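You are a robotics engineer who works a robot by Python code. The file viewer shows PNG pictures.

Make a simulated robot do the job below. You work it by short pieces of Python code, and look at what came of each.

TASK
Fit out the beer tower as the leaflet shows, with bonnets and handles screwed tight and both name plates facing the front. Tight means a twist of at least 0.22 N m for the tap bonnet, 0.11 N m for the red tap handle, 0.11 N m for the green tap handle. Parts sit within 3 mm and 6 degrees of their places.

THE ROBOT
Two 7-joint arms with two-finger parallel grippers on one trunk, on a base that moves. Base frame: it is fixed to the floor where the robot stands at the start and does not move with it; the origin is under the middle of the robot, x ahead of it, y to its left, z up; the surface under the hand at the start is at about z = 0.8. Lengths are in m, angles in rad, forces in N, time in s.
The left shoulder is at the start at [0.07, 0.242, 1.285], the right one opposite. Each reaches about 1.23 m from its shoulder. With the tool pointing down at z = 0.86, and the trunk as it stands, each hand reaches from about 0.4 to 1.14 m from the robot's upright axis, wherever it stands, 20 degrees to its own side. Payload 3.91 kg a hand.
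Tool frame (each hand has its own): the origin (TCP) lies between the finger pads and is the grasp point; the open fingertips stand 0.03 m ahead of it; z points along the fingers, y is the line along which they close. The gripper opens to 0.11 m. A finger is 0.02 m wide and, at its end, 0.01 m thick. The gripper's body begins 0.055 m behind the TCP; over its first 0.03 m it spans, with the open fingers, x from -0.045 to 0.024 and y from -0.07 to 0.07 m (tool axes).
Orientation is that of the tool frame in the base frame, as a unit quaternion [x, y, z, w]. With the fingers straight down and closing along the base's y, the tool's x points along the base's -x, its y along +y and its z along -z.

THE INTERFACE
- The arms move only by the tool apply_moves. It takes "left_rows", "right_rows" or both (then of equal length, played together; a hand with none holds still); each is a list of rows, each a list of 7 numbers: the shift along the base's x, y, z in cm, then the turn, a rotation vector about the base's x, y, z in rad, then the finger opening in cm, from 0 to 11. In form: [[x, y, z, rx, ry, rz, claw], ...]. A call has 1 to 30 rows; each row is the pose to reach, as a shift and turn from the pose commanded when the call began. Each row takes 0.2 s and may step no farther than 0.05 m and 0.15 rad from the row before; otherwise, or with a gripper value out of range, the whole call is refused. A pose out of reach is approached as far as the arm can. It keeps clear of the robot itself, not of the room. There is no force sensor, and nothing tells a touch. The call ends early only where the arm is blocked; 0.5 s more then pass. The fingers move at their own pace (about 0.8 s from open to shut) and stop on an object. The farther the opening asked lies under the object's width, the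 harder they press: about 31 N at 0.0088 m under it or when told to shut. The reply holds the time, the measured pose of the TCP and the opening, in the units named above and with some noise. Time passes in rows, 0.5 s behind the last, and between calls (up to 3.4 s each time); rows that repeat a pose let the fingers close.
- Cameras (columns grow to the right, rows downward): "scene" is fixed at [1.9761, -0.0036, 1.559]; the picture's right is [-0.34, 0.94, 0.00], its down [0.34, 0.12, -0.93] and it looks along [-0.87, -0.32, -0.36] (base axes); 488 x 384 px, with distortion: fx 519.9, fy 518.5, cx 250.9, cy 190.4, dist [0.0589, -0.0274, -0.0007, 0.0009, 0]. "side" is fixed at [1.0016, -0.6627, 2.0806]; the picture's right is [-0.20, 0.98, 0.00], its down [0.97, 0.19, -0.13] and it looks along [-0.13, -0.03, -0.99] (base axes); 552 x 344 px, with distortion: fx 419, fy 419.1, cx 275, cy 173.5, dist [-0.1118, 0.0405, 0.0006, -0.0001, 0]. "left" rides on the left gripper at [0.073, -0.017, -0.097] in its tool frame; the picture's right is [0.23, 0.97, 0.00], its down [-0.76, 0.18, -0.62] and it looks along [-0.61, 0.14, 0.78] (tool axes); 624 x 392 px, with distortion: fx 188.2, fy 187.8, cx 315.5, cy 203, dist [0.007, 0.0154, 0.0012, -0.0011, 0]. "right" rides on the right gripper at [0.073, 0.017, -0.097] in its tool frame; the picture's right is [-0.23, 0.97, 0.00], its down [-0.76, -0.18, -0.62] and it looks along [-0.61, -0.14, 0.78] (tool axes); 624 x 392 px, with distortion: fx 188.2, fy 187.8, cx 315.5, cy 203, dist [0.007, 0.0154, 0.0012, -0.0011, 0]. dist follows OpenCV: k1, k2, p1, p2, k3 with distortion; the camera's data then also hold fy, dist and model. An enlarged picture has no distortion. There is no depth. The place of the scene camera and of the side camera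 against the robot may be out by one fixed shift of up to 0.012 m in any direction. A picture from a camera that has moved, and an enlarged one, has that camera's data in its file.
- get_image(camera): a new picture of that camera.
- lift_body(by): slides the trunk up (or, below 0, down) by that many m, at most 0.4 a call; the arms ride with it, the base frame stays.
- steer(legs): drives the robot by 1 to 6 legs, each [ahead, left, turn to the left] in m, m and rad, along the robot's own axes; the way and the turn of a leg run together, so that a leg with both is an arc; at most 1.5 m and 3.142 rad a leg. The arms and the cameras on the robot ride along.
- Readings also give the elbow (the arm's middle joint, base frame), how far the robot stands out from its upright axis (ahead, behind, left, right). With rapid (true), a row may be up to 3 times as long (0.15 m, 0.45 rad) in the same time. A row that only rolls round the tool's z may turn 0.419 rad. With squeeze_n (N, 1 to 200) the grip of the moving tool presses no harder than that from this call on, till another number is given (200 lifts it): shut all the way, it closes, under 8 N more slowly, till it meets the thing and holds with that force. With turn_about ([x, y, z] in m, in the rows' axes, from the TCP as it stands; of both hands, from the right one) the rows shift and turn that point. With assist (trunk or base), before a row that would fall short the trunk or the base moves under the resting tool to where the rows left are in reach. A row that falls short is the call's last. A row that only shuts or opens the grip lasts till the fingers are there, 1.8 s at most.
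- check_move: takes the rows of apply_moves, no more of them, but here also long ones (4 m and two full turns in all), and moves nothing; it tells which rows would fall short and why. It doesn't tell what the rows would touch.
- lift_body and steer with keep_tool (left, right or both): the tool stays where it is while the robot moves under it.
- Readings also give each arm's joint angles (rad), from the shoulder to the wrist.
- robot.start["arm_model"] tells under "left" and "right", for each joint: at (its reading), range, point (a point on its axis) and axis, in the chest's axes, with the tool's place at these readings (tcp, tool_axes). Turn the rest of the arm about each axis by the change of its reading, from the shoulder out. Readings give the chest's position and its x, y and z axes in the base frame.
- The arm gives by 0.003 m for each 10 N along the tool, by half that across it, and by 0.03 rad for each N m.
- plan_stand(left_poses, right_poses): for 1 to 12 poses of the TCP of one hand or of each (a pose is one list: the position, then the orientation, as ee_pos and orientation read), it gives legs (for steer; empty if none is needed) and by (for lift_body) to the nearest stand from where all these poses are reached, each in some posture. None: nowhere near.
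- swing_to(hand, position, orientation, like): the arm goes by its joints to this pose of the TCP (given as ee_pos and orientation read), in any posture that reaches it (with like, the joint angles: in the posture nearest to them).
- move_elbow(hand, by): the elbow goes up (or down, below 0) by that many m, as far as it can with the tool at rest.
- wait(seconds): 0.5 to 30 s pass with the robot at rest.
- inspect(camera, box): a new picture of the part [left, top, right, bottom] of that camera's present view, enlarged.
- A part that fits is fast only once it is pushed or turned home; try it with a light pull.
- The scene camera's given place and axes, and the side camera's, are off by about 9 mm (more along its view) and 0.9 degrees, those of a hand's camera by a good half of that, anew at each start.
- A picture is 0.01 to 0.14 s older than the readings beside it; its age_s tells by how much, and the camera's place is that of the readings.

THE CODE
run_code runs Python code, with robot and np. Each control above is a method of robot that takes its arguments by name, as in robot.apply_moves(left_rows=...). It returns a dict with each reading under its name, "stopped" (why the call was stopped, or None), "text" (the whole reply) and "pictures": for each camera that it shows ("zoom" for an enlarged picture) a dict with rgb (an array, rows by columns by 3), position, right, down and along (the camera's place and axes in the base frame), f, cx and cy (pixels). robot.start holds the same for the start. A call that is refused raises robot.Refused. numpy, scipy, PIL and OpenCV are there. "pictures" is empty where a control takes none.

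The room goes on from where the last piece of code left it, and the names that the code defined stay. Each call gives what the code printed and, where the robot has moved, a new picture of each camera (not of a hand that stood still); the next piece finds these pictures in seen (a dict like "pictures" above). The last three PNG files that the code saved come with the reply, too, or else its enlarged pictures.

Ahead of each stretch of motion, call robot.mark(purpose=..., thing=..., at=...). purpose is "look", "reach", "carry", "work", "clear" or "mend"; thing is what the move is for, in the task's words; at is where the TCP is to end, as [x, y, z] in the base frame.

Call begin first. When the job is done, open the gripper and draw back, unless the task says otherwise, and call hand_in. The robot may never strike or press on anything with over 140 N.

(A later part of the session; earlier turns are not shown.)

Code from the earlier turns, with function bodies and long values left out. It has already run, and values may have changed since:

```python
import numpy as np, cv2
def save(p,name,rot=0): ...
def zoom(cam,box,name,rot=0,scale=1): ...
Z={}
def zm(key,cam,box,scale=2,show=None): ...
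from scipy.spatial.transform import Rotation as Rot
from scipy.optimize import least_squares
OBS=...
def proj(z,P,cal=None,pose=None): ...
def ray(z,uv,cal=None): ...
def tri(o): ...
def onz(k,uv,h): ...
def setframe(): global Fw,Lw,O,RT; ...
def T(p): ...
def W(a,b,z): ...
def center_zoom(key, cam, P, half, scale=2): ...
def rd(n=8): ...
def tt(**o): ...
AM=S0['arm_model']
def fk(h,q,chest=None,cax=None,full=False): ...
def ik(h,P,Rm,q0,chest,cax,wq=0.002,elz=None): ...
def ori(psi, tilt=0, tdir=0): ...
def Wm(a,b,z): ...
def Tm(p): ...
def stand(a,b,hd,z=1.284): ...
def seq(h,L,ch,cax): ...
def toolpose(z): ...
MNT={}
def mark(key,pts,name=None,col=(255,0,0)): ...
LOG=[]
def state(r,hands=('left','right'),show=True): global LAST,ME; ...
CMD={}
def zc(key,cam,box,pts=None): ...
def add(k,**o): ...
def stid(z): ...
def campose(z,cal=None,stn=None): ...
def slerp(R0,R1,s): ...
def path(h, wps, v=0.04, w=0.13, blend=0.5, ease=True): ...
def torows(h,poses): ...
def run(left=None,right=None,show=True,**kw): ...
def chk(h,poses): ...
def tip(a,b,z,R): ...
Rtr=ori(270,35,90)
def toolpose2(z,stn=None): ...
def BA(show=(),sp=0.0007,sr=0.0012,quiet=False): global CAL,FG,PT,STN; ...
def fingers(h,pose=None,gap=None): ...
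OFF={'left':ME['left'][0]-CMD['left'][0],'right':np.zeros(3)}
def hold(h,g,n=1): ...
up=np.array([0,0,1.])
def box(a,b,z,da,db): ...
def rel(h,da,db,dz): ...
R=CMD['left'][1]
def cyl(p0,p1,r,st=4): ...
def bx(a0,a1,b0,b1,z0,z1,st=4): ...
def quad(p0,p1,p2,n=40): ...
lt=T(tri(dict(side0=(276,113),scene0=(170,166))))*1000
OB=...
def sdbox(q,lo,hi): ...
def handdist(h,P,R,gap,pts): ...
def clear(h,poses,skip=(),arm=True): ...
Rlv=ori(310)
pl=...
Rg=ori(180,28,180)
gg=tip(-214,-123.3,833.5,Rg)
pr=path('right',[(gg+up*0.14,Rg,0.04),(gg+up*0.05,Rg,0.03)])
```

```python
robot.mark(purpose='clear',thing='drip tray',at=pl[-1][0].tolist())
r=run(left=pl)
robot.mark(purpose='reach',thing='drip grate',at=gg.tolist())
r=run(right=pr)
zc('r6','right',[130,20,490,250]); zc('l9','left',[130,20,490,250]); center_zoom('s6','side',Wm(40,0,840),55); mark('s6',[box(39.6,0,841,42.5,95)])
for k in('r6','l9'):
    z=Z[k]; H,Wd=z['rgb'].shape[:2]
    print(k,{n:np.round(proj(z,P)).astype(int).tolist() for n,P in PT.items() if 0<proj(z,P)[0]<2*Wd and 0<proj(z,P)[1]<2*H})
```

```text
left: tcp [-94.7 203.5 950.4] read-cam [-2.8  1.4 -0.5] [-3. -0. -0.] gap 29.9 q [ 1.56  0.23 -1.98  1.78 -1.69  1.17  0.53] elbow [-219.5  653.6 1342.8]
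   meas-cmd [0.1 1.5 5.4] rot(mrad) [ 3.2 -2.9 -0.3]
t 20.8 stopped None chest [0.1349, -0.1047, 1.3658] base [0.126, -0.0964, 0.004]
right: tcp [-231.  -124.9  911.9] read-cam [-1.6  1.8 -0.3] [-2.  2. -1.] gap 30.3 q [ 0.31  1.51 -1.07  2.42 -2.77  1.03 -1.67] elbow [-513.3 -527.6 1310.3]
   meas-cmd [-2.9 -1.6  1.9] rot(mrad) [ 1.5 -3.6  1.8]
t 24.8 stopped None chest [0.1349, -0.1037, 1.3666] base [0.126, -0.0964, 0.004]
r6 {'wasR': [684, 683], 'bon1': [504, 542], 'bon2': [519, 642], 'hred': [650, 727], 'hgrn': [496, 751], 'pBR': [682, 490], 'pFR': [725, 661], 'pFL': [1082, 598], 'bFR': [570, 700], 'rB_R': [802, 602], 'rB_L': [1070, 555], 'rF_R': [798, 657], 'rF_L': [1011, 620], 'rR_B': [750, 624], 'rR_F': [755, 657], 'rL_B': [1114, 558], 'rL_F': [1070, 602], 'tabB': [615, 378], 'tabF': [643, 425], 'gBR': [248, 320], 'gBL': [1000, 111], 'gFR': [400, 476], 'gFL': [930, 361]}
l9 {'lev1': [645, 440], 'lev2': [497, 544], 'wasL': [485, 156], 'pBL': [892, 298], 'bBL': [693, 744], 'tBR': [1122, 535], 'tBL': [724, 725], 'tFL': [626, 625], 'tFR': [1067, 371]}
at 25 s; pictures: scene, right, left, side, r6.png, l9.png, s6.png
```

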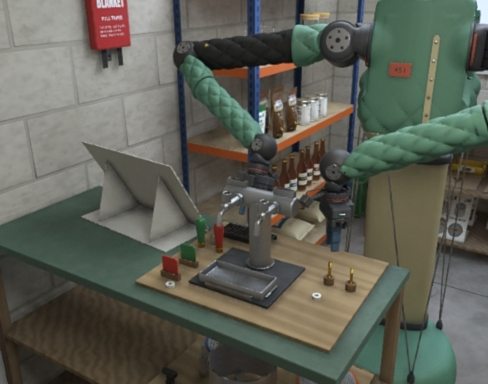

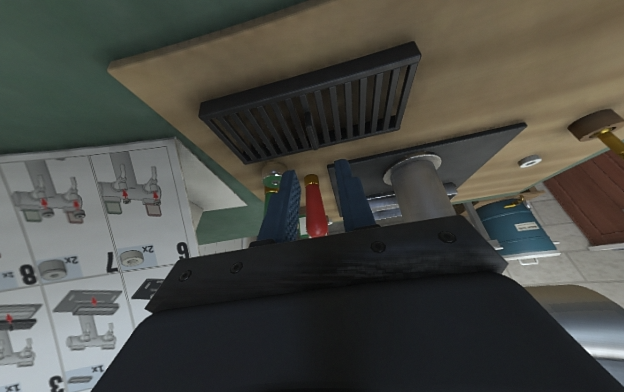

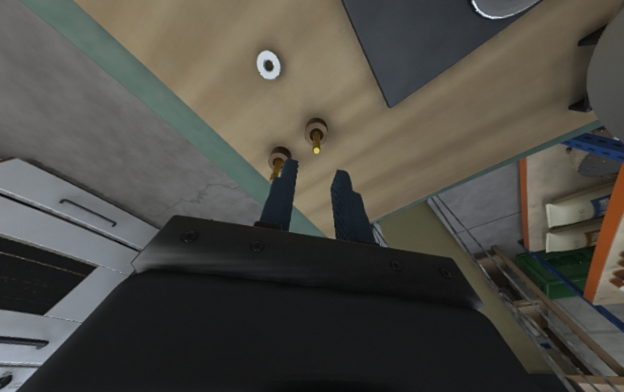

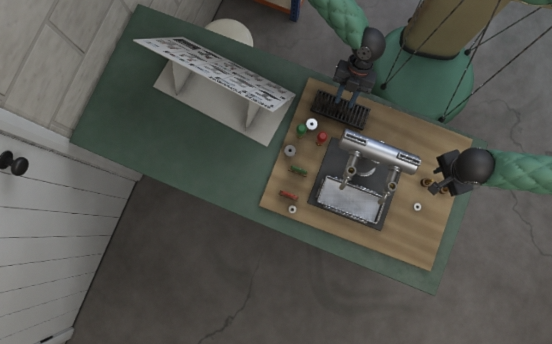

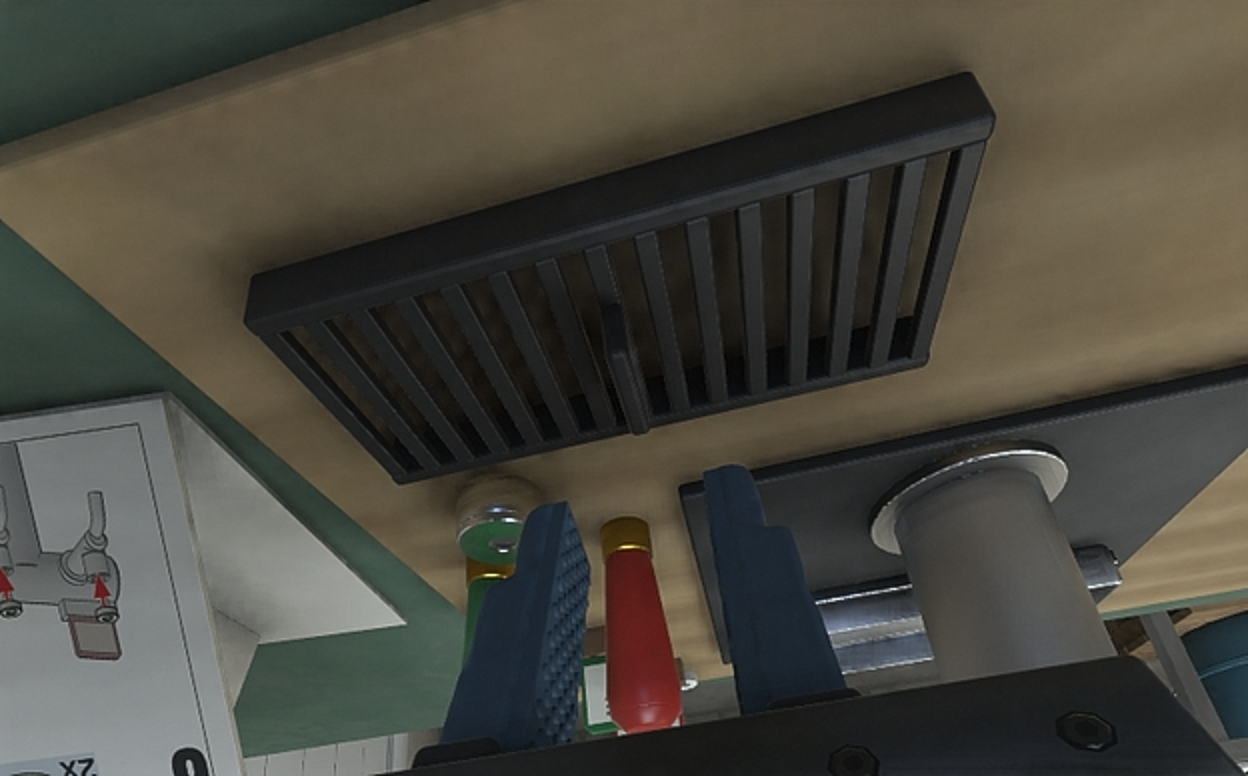

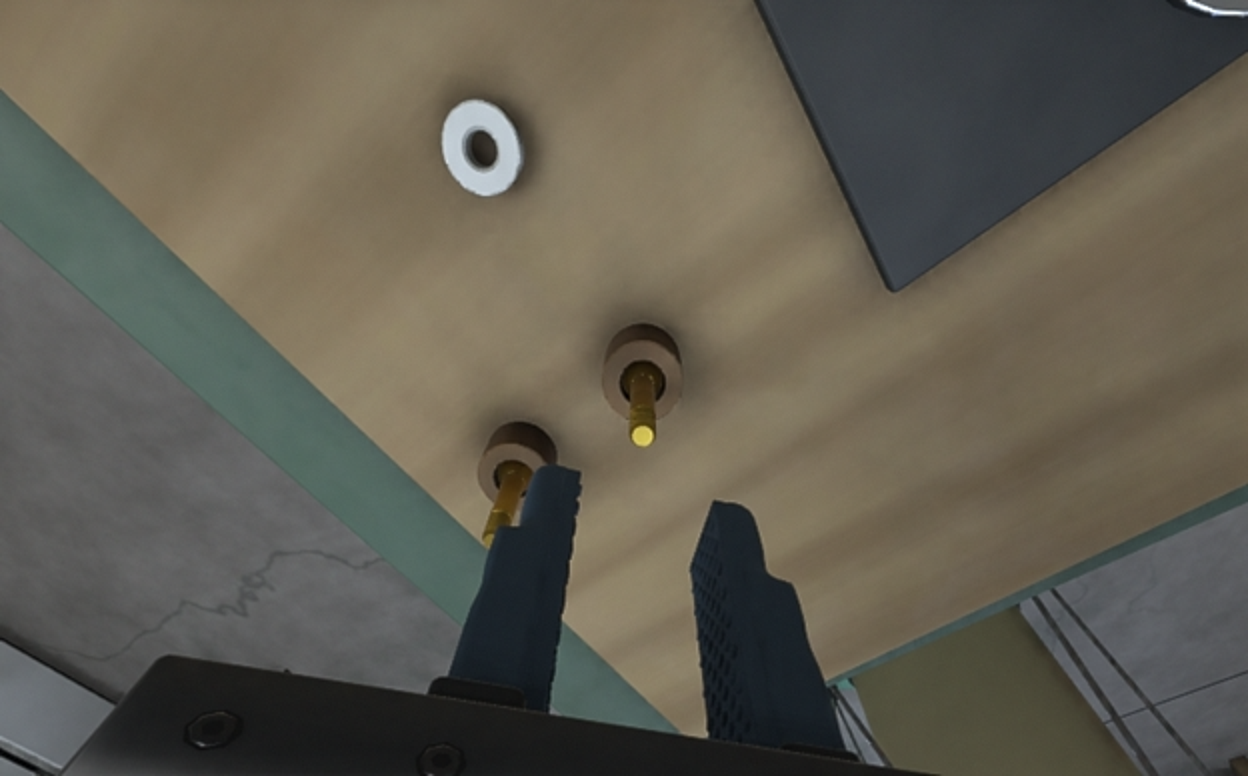

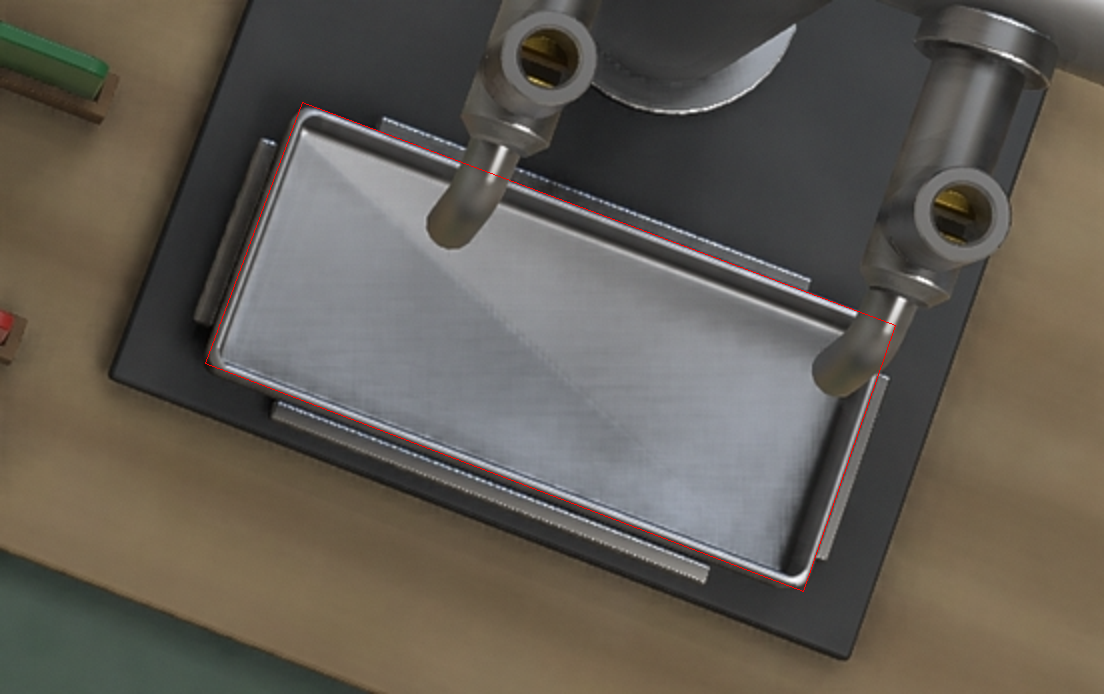

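```python
add('r6',gBR=(245,322),gBL=(995,121),gFL=(928,363),pBR=(680,489),bon1=(504,545),tabF=(641,428),tabB=(618,350),pFR=(724,661))
OBS['tabB']['s2']=(686,182)
del OBS['gFR']
add('l9',lev1=(643,436),wasL=(481,148),pBL=(894,290))
add('l7',wasL=(147,359),lev1=(340,348),lev2=(303,569))
add('l8',rL_F=(493,668),rL_B=(711,705))
for n in('tBR','tBL','tFL','tFR'): pass
BA(show=('tapR','tapL','tabF','tabB','gBR','gBL','gFL','lev1'),sp=0.0012)
def truepose(k):
    return toolpose2(Z[k])
def off(k):
    h=Z[k]['cam']; p,R=truepose(k); print(h,'true tcp',Tm(p),'true-cmd',np.round((p-CMD[h][0])@RT*1000,1),'rot',np.round(Rot.from_matrix(R@CMD[h][1].T).as_rotvec()@RT*1000,1)); return p-CMD[h][0]
off('r6'); off('l9')
for h in('left','right'):
    d=np.array([(pr-(np.array(c)-Rr@MNT[h][0]))@Rr for hh,pr,Rr,c,Rc in LOG if hh==h]); print(h,d.mean(0)*1000,d.std(0)*1000,len(d))
```

```text
cost 70.5 fing [ 9.4785 55.1576 29.5178]
side [ 0.4 -1.3 -5.5  1.9  0.8  9.1]
scene [-6.3 -0.1 13.  -8.9 -0.6  1.5]
left [ 0.1  1.5 -6.7 -4.   3.2 -1. ]
right [-1.2  1.3 -5.6 -2.6 -0.4  4.9]
left [ 0.676 -0.06   1.404] [-0.7 -1.2 -0.6 -0.2  0.3 -0.4]
left [ 0.685 -0.15   1.014] [-0.9  0.  -0.7  0.2 -0.   0.4]
left [ 0.714 -0.16   1.059] [ 0.   0.   0.2 -0.   0.  -0.1]
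left [ 0.8   -0.159  1.403] [ 0.6 -0.3  0.2  0.3 -0.2 -0.1]
left [ 0.822 -0.286  1.047] [ 0.1  0.4  1.4 -0.3 -0.2  0.2]
left [ 0.899 -0.374  0.99 ] [ 0.  -0.2 -0.5  0.   0.   0.1]
right [ 0.438 -0.543  1.404] [ 0.1  1.   0.1 -1.1 -0.  -0.2]
right [ 0.474 -0.494  0.963] [ 0.5 -0.3 -0.2 -0.2  0.4 -0. ]
right [ 0.562 -0.64   1.403] [-0.4  0.5  0.4  1.  -0.3  0.6]
tapR [   0.4  -55.1 1051.9] {}
tapL [   0.8   55.1 1051.9] {}
lev1 [-94.2 201.9 875.2] {}
pBR [-124.7 -119.   816.3] {'c2': [0.0, 4.0]}
pBL [-124.   119.7  816.1] {'c3': [2.0, 4.0], 'l5': [-0.0, -4.0]}
tabB [-230.4 -123.4  844.2] {}
tabF [-200.5 -123.2  844.1] {}
gBR [-249.6 -210.6  826.4] {}
gBL [-249.   -36.   827.3] {}
gFL [-179.8  -35.9  827.1] {}
tool s5 [0. 4.]
tool s5 [ 4. -4.]
right true tcp [-231.2 -124.3  911.8] true-cmd [-3.1 -1.   1.8] rot [ 1.6 -3.8  2.2]
left true tcp [-95.7 204.4 949.6] true-cmd [-0.9  2.4  4.6] rot [ 3.  -2.7 -0.7]
left [-0.0328  0.7253 -0.517 ] [1.8054 0.936  0.5843] 11
right [-0.8958 -0.1885 -0.5089] [0.7271 0.9439 0.2397] 11
at 25 s; pictures: none, as the robot has not moved
```

```python
OFF['right']=off('r6'); OFF['left']=off('l9')
gg=tip(-213.5,-123.2,833.5,Rg)-OFF['right']
robot.mark(purpose='reach',thing='drip grate',at=gg.tolist())
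pr=path('right',[(gg,Rg,0.016)],v=0.02)
r=run(right=pr+[(gg,Rg,0.0)]*2)
zc('r7','right',[130,20,490,250])
pa=path('right',[(gg+up*0.15+RT@[0,0.0,0],Rg,0),(tip(-215,-123,1105,ori(150,15,150)),ori(150,15,150),0),(tip(-60,-110,1115,ori(95,8,95)),ori(95,8,95),0),(tip(130,-50,1105,ori(35,10,35)),ori(35,10,35),0),(tip(150,0,950,ori(0,28,0)),ori(0,28,0),0),(tip(90,0,880,ori(0,28,0)),ori(0,28,0),0),(tip(38,0,872,ori(0,28,0)),ori(0,28,0),0)],v=0.042,w=0.14)
clear('right',pa); chk('right',pa)
# clearance of the carried grate
Gp=(bx(-250,-179,-211,-35,808,827,6)/1000@RT.T+O-(gg+OFF['right']))@Rg
from scipy.spatial import cKDTree
for n,o in OB.items():
    t=cKDTree(o); d=[t.query(T(P+Gp@R.T)*1000)[0].min() for P,R,g in pa]
    if min(d)<45: print(n,round(min(d),1),np.argmin(d))
```

```text
right true tcp [-231.2 -124.3  911.8] true-cmd [-3.1 -1.   1.8] rot [ 1.6 -3.8  2.2]
left true tcp [-95.7 204.4 949.6] true-cmd [-0.9  2.4  4.6] rot [ 3.  -2.7 -0.7]
right: tcp [-228.2 -122.   860.8] read-cam [-1.7  0.7  0.6] [-1. -1. -1.] gap 4.8 q [ 0.27  1.44 -1.1   2.34 -2.85  1.02 -1.66] elbow [-506.5 -522.7 1270.7]
   meas-cmd [-3.7  0.2  2.6] rot(mrad) [-1.  -1.1  0.1]
t 26.7 stopped None chest [0.1345, -0.1034, 1.3666] base [0.126, -0.0964, 0.004]
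right 33 {'bar': (np.float64(8.4), 'forearm', 32), 'holdR': (np.float64(2.0), 'forearm', 32), 'tapR': (np.float64(-14.4), 'forearm', 32), 'tapL': (np.float64(17.1), 'body', 32)}
   q min [ 0.28  0.67 -1.09  1.18 -2.82  1.01 -1.77] max [ 1.15  1.6  -1.01  2.48 -1.71  1.98  0.75] end elbow [-255. -301. 1118.]
33 rows: right hand would fall short: row 5, 6, 7, 8 (row 5: joint 4 at its end (1 is at the shoulder); short by 0.011 m and 0.017 rad; another posture of the arm reaches the last pose; with assist the robot looks for a place from which the rows are in reach)
bar 31.8 10
holdR 15.6 10
tapR 21.4 20
tapL 43.5 25
at 27 s; pictures: scene, right, side, r7.png
```

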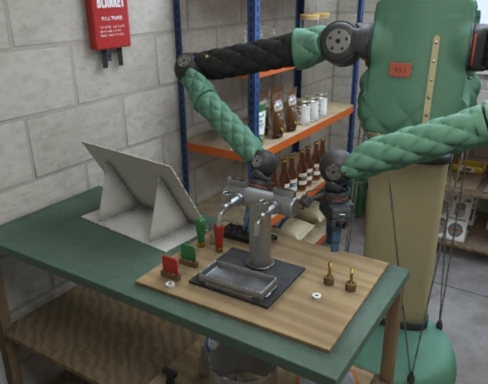

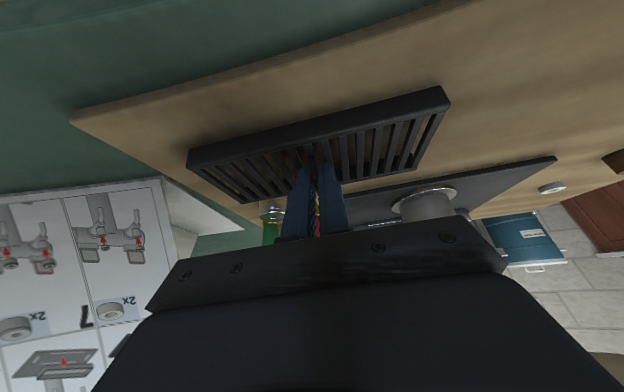

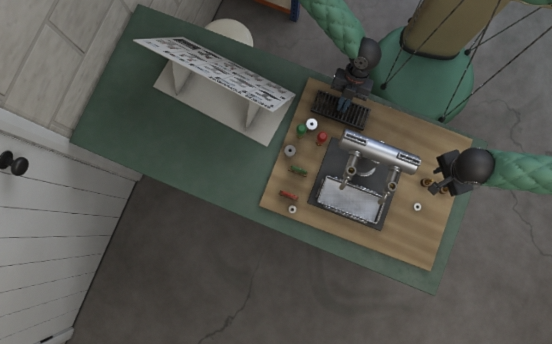

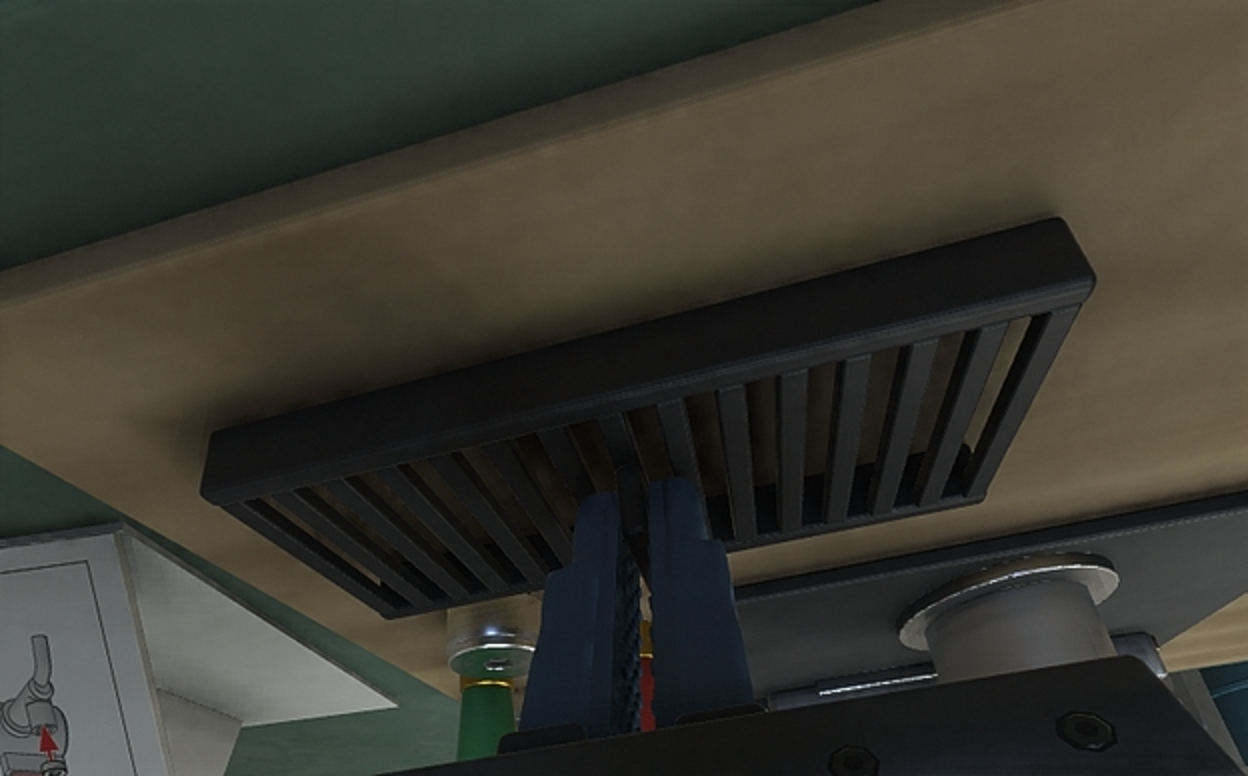

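```python
def chest_now(): return np.array(LAST['chest position'])+[0.005,-0.002,-0.003],LAST['chest axes']
def sim_elbow(h,q,dz):
    ch,cax=chest_now(); P,Rm,pts=fk(h,q,ch,cax,True); rg=np.array(AM[h]['range']); z0=pts[3][2]
    for s in np.linspace(0,1,6)[1:]:
        def f(x):
            p,R,pt=fk(h,x,ch,cax,True); return np.r_[(p-P)*30,Rot.from_matrix(R@Rm.T).as_rotvec()*6,(pt[3][2]-z0-dz*s)*1,0.01*(x-q)]
        q=least_squares(f,np.clip(q,rg[:,0]+.031,rg[:,1]-.031),bounds=(rg[:,0]+.03,rg[:,1]-.03)).x
    return q
def clear(h,poses,skip=(),arm=True,q=None,thr=40):
    q=np.array(LAST[h+'_joint angles']) if q is None else q; ch,cax=chest_now(); best={}; qs=[]
    for i,(P,R,g) in enumerate(poses):
        if arm: q,e,er,pts=ik(h,P,R,q,ch,cax); qs.append(q); A,B=T(pts[3])*1000,T(pts[5])*1000
        for n,o in OB.items():
            if n in skip: continue
            d,k=handdist(h,P,R,g,o)
            if arm:
                t=np.clip((o-A)@(B-A)/((B-A)@(B-A)),0,1); da=np.linalg.norm(o-A-t[:,None]*(B-A),axis=1).min()-55
                if da<d: d,k=da,'forearm'
            if n not in best or d<best[n][0]: best[n]=(round(float(d),1),k,i)
    print(h,len(poses),{n:v for n,v in best.items() if v[0]<thr})
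    if arm: print('   q min',np.round(np.min(qs,0),2),'max',np.round(np.max(qs,0),2),'end elbow',np.round(A)); return q
def wp(a,b,z,psi,t,g=0,td=None): R=ori(psi,t,psi if td is None else td); return (tip(a,b,z,R),R,g)
pa=path('right',[(gg+up*0.04,Rg,0),wp(-205,-123,990,175,8),wp(-195,-123,1115,150,4),wp(-60,-110,1125,95,0),wp(130,-40,1115,35,8),wp(150,0,950,0,25),wp(90,0,880,0,28),wp(38,0,872,0,28)],v=0.042,w=0.14)
chk('right',pa)
for i,(P,R,g) in enumerate(pa): print(i,Tm(P),end=';')
for n,o in OB.items():
    t=cKDTree(o); d=[t.query(T(P+Gp@R.T)*1000)[0].min() for P,R,g in pa]
    if min(d)<45: print(n,round(min(d),1),np.argmin(d))
q=clear('right',pa[:19])
for dz in(0.1,0.2,0.3):
    q2=sim_elbow('right',q,dz); print(dz,q2); clear('right',pa[19:]+[wp(38,0,844,0,28)],q=q2)
```

```text
32 rows: every row is in reach
0 [-224.5 -122.2  868.4];1 [-223.2 -122.2  898.5];2 [-219.3 -122.3  939.4];3 [-214.1 -122.5  980.6];4 [-209.3 -122.5 1021.2];5 [-205.1 -122.4 1060.8];6 [-201.2 -122.2 1099.9];7 [-194.4 -121.7 1132. ];8 [-179.8 -120.5 1145.9];9 [-160.1 -118.7 1147.6];10 [-140.3 -117.  1149.1];11 [-120.5 -115.3 1150.5];12 [-100.6 -113.6 1152. ];13 [ -80.8 -111.8 1153.5];14 [ -59.6 -108.3 1154.3];15 [ -35.7 -100.9 1153.7];16 [ -11.3  -91.8 1152.4];17 [  14.3  -82.2 1151. ];18 [  39.9  -72.6 1149.7];19 [  65.5  -63.  1148.3];20 [  91.1  -53.4 1147. ];21 [ 116.1  -43.9 1144.5];22 [ 133.4  -35.1 1128.9];23 [ 141.6  -27.1 1098.1];24 [ 147.6  -19.4 1063.5];25 [ 153.6  -11.6 1029. ];26 [157.5  -4.4 994.6];27 [147.2  -0.5 961.3];28 [122.4  -0.  929.6];29 [ 90.4   0.  908. ];30 [ 62.3  -0.  900.1];31 [ 52.1  -0.  898.5];bar 36.6 9
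holdR 20.5 9
tapR 30.4 19
tapL 43.9 24
right 19 {}
   q min [ 0.28  1.   -1.09  1.84 -2.82  1.01 -1.9 ] max [ 0.93  1.53 -0.72  2.42 -1.7   1.95 -0.28] end elbow [-297. -395. 1199.]
0.1 [ 1.2861  1.1121 -1.2579  1.8401 -1.6747  1.7331 -0.235 ]
right 14 {'bar': (17.9, 'forearm', 13), 'holdR': (12.8, 'forearm', 13), 'tapR': (-14.6, 'forearm', 13), 'tapL': (17.1, 'body', 12)}
   q min [ 1.02  0.73 -1.33  1.21 -1.69  1.7  -0.12] max [ 1.32  1.06 -1.26  1.77 -1.56  1.82  0.76] end elbow [-233. -307. 1164.]
0.2 [ 1.7352  1.1177 -1.8282  1.84   -1.5282  1.5218 -0.2286]
right 14 {'tapR': (11.9, 'forearm', 13), 'tapL': (17.1, 'body', 12)}
   q min [ 1.38  0.72 -1.91  1.21 -1.51  1.44 -0.11] max [ 1.73  1.06 -1.83  1.77 -1.24  1.57  0.72] end elbow [-187. -294. 1276.]
0.3 [ 2.1056  1.0175 -2.3258  1.84   -1.3726  1.3045 -0.2552]
right 14 {'tapR': (17.1, 'body', 12), 'tapL': (17.1, 'body', 12)}
   q min [ 1.63  0.62 -2.37  1.21 -1.33  1.22 -0.15] max [ 2.08  0.96 -2.31  1.77 -0.94  1.38  0.61] end elbow [-150. -243. 1365.]
at 27 s; pictures: scene, side
```

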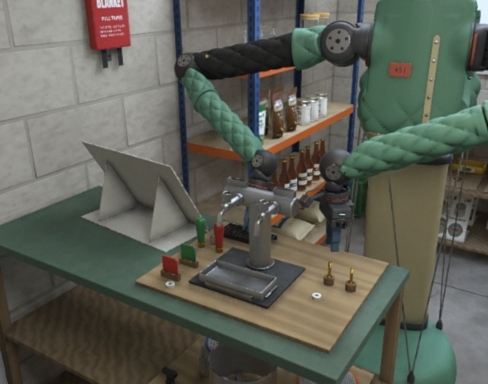

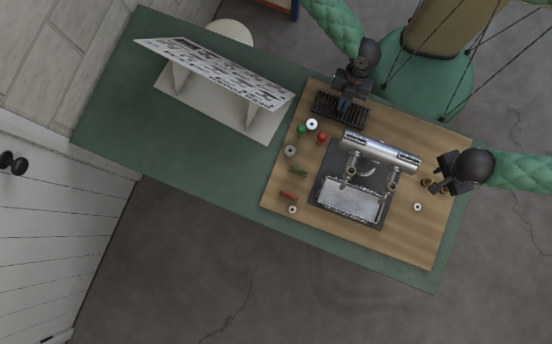

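```python
robot.mark(purpose='carry',thing='drip grate',at=wp(38,0,844,0,28)[0].tolist())
r=run(right=pa[:22])
zc('r8','right',[130,20,490,250])
```

```text
right: tcp [ 115.4  -43.2 1146.3] read-cam [0.7 0.6 0.2] [-2.  3. -1.] gap 4.8 q [ 1.26  0.95 -1.17  1.64 -1.73  1.85  0.12] elbow [-244.  -358.5 1276.4]
   meas-cmd [-0.7  0.7  1.8] rot(mrad) [-2.5  5.3 -1.2]
t 32.1 stopped None chest [0.1379, -0.1026, 1.3672] base [0.126, -0.0964, 0.004]
at 32 s; pictures: scene, right, side, r8.png
```

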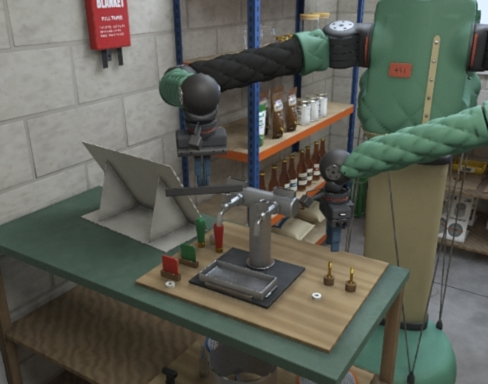

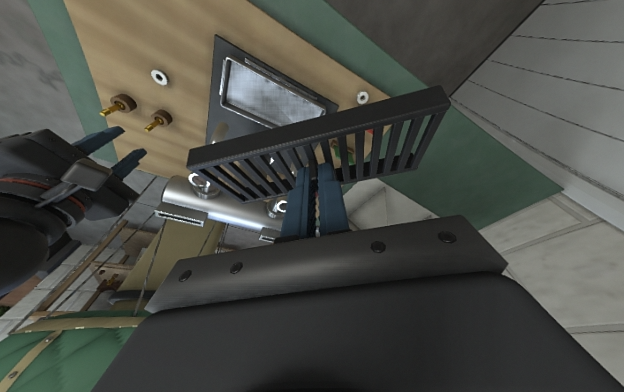

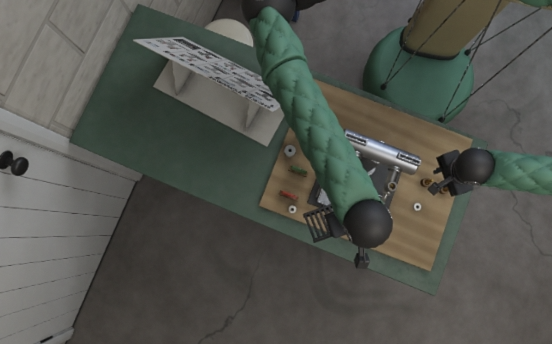

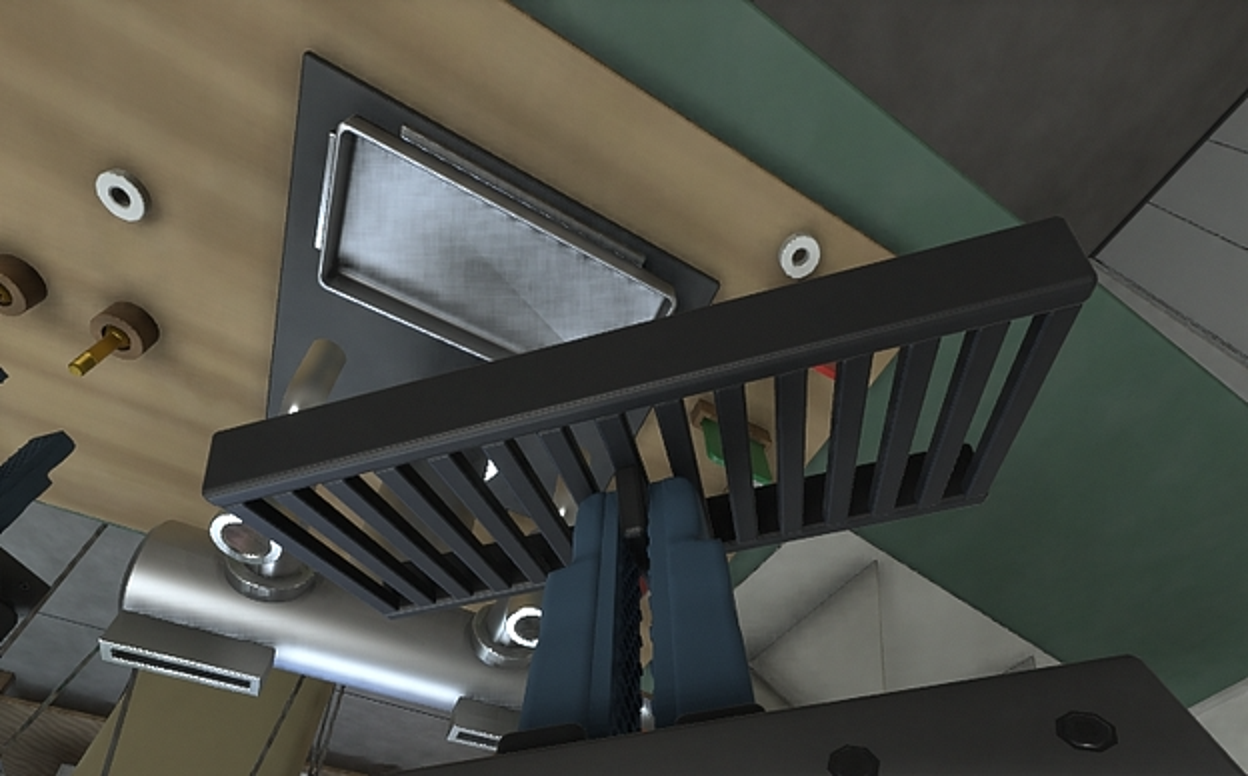

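```python
add('r8',wasL=(120,195),wasR=(799,256),pFL=(305,52),pFR=(719,283),lev1=(76,370),tapL=(244,539),hL_BL=(102,660),hL_BR=(259,695),hL_FR=(262,676))
r=robot.move_elbow(hand='right',by=0.25); state(r,['right'])
pb=path('right',[wp(150,-10,1000,8,22),wp(135,0,920,0,28),wp(75,0,876,0,28),wp(39,0,872,0,28)],v=0.04)
clear('right',pb+[wp(38,0,844,0,28)]); chk('right',pb)
for n,o in OB.items():
    t=cKDTree(o); d=[t.query(T(P+Gp@R.T)*1000)[0].min() for P,R,g in pb]
    if min(d)<45: print(n,round(min(d),1),np.argmin(d))
for i,(P,R,g) in enumerate(pb): print(i,Tm(P),end=';')
```

```text
right: tcp [ 114.3  -43.4 1145.9] read-cam [ 1.1  0.9 -0.5] [-2.  3.  0.] gap 4.8 q [ 2.09  0.84 -2.37  1.64 -1.23  1.3   0.06] elbow [-236.6 -330.3 1527. ]
   meas-cmd [-1.8  0.5  1.5] rot(mrad) [2.6 3.6 1.8]
t 35.0 stopped None chest [0.1385, -0.103, 1.363] base [0.126, -0.0964, 0.004]
right 13 {'tapR': (18.0, 'body', 11), 'tapL': (18.0, 'body', 11)}
   q min [ 1.67  0.61 -2.42  1.21 -1.21  1.2   0.08] max [ 2.06  0.83 -2.37  1.61 -0.89  1.38  0.6 ] end elbow [-144. -237. 1374.]
12 rows: every row is in reach
tapL 39.7 3
0 [ 118.5  -42.  1138.2];1 [ 125.1  -36.8 1121.1];2 [ 134.1  -29.7 1097.8];3 [ 143.6  -22.2 1073.2];4 [ 153.   -14.8 1048.6];5 [ 157.4   -8.8 1021. ];6 [155.1  -4.2 987.2];7 [143.4  -1.1 952. ];8 [119.   -0.  924.5];9 [ 87.5   0.  907.3];10 [ 62.8   0.  899.6];11 [ 53.1   0.  898.5];
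at 35 s; pictures: scene, side
```

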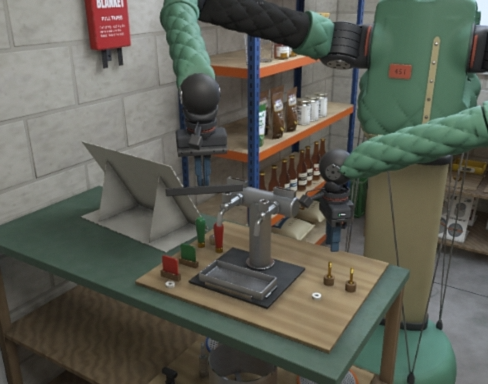

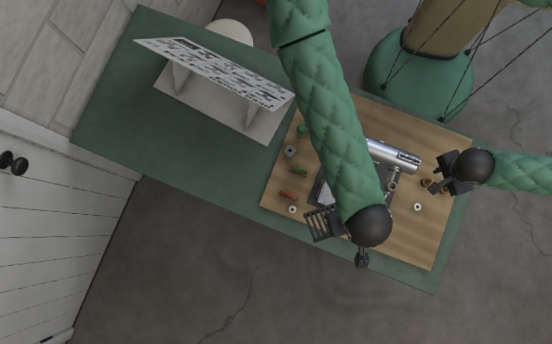

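```python
r=run(right=pb)
zc('r9','right',[130,20,490,250]); center_zoom('c9','scene',Wm(40,0,870),62); center_zoom('s7','side',Wm(40,0,840),55)
```

```text
right: tcp [ 52.4   0.9 901. ] read-cam [ 1.5  0.5 -0.2] [-1.  3. -2.] gap 4.8 q [ 1.59  0.78 -2.16  1.46 -1.13  1.34  0.69] elbow [-179.3 -285.  1345.9]
   meas-cmd [-0.7  0.9  2.5] rot(mrad) [ 1.9  1.2 -1.1]
t 38.4 stopped None chest [0.1384, -0.103, 1.3613] base [0.126, -0.0964, 0.004]
at 38 s; pictures: scene, right, side, r9.png, c9.png, s7.png
```

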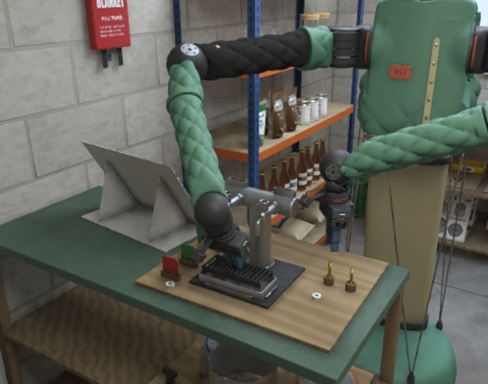

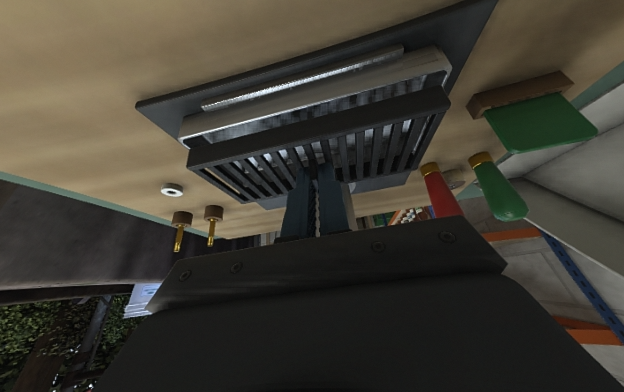

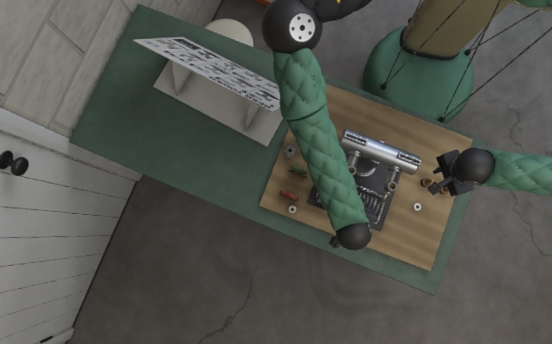

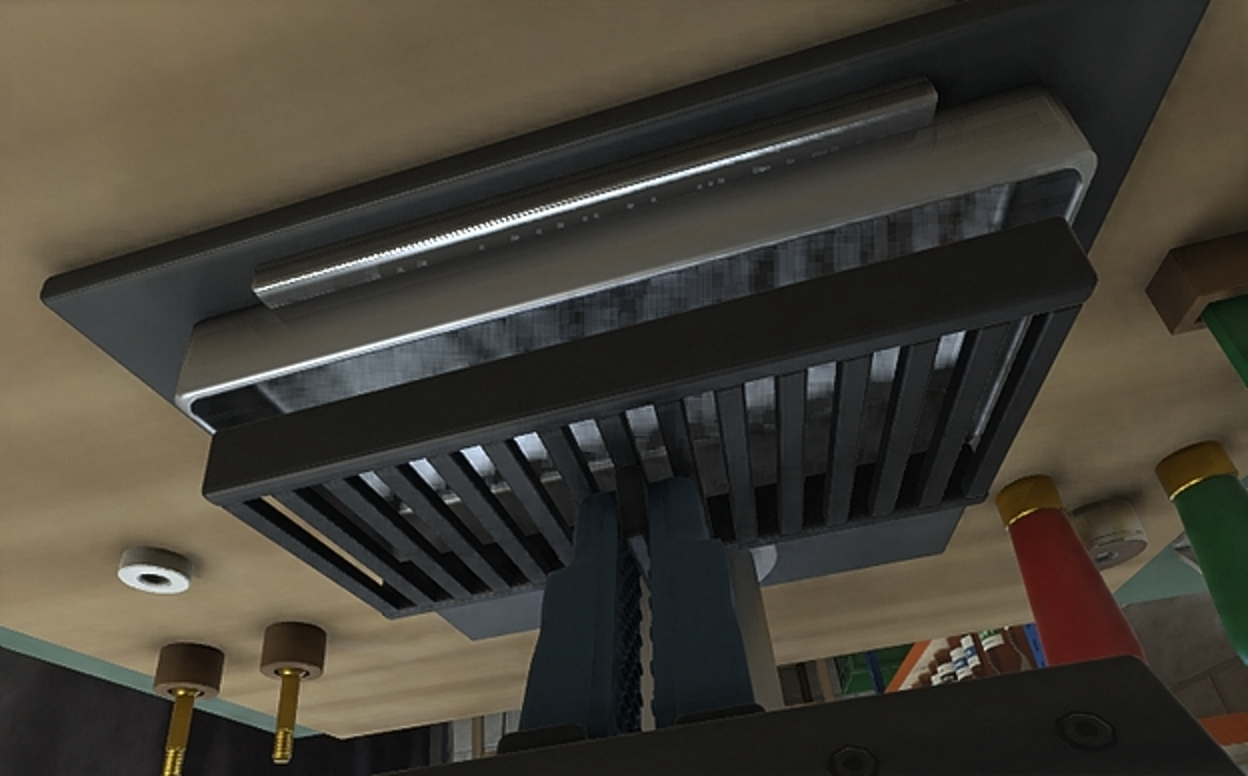

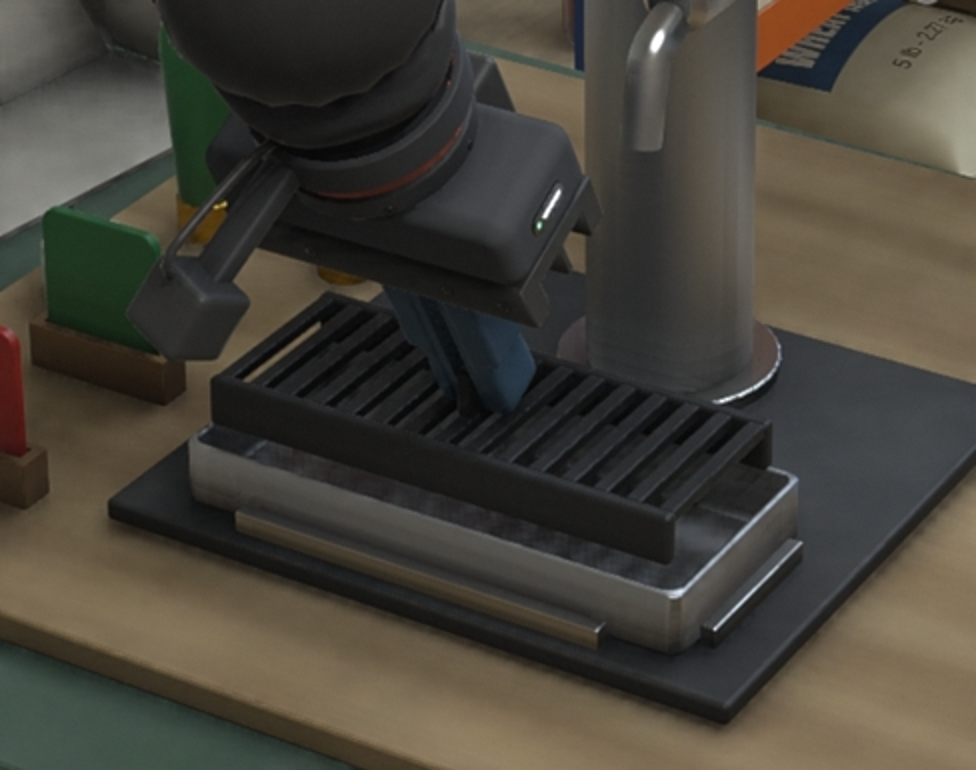

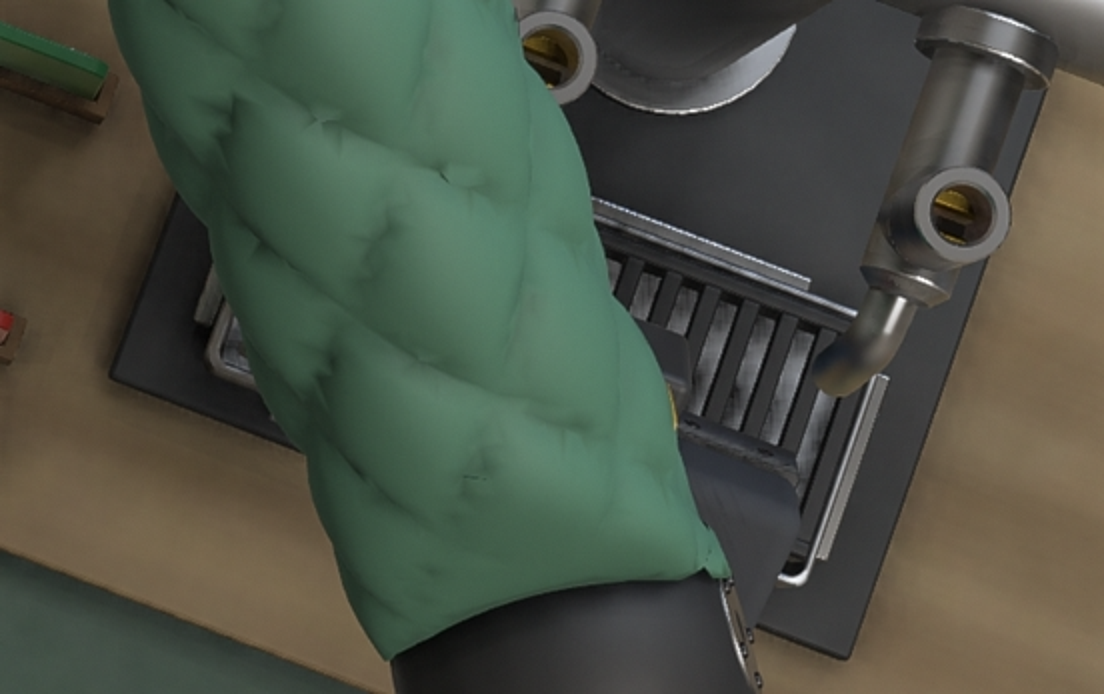

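```python
add('r9',wasL=(154,578),pFL=(42,297),pBL=(472,639),pBR=(944,552),bon1=(1108,547),lev1=(281,760))
BA(show=('tapR','tapL'),sp=0.0012,quiet=True); off('r9')
tt(r9=(202,494),c9=(672,514)); tt(r9=(1096,281),c9=(212,378)); tt(r9=(389,618),c9=(772,423)); tt(r9=(988,499),c9=(330,293))
print('tray'); tt(r9=(176,402),c9=(680,592)); tt(r9=(1095,163),c9=(191,439))
clear('right',[(rel('right',0,0,z),CMD['right'][1],0) for z in(0,-15,-30)])
```

```text
cost 91.2 fing [ 9.5137 55.3451 29.7336]
side [ 1.1 -2.2 -4.8  1.5  0.7  9.1]
scene [-6.3 -1.7 14.8 -9.6 -0.3  1.6]
left [ 0.1  1.4 -7.  -4.3  3.2 -0.8]
right [-1.2  1.1 -6.  -3.  -0.5  5.5]
tapR [  -0.1  -54.8 1052.4] {}
tapL [   0.3   55.3 1052.6] {}
bon1 [-136.6 -190.7  830.8] {'r9': [-1.0, 7.0]}
pBL [-124.3  119.8  817.2] {'l5': [-1.0, -5.0]}
tool s5 [-0.  4.]
tool s5 [ 3. -4.]
right true tcp [ 53.3   0.6 899.8] true-cmd [0.2 0.6 1.3] rot [ 1.6  0.9 -1.3]
[ 74.1  87.9 867.1] {'r9': [1.0, 4.0], 'c9': [-1.0, 3.0]}
[ 74.1 -87.7 865.8] {'r9': [3.0, -2.0], 'c9': [1.0, -0.0]}
[  5.5  87.2 866.1] {'r9': [-1.0, -2.0], 'c9': [0.0, -2.0]}
[  2.8 -88.9 864.5] {'r9': [-2.0, -2.0], 'c9': [-0.0, -2.0]}
tray
[ 79.3  94.  844. ] {'r9': [0.0, 1.0], 'c9': [-0.0, 1.0]}
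[ 76.9 -95.4 841.4] {'r9': [3.0, -2.0], 'c9': [1.0, 0.0]}
right 3 {'tapR': (18.0, 'body', 0), 'tapL': (18.0, 'body', 0)}
   q min [ 1.53  0.75 -2.16  1.41 -1.13  1.32  0.66] max [ 1.57  0.77 -2.16  1.44 -1.12  1.35  0.68] end elbow [-164. -274. 1322.]
at 38 s; pictures: none, as the robot has not moved
```

```python
R=CMD['right'][1]
robot.mark(purpose='carry',thing='drip grate',at=rel('right',0.4,0.3,-29).tolist())
r=run(right=[(rel('right',0.4,0.3,z),R,0) for z in(-3,-10,-18,-24,-27.5,-29)])
zc('r10','right',[130,20,490,250]); center_zoom('c10','scene',Wm(40,0,870),62)
```

```text
right: tcp [ 53.7   1.4 874.7] read-cam [ 0.4 -0.7  0.4] [-2.  1. -0.] gap 4.8 q [ 1.55  0.76 -2.16  1.43 -1.14  1.32  0.68] elbow [-178.1 -282.  1329.8]
   meas-cmd [0.2 1.1 5.2] rot(mrad) [ 4.3  1.8 -0.6]
t 39.8 stopped None chest [0.1379, -0.1025, 1.3615] base [0.126, -0.0964, 0.004]
at 40 s; pictures: scene, right, side, r10.png, c10.png
```

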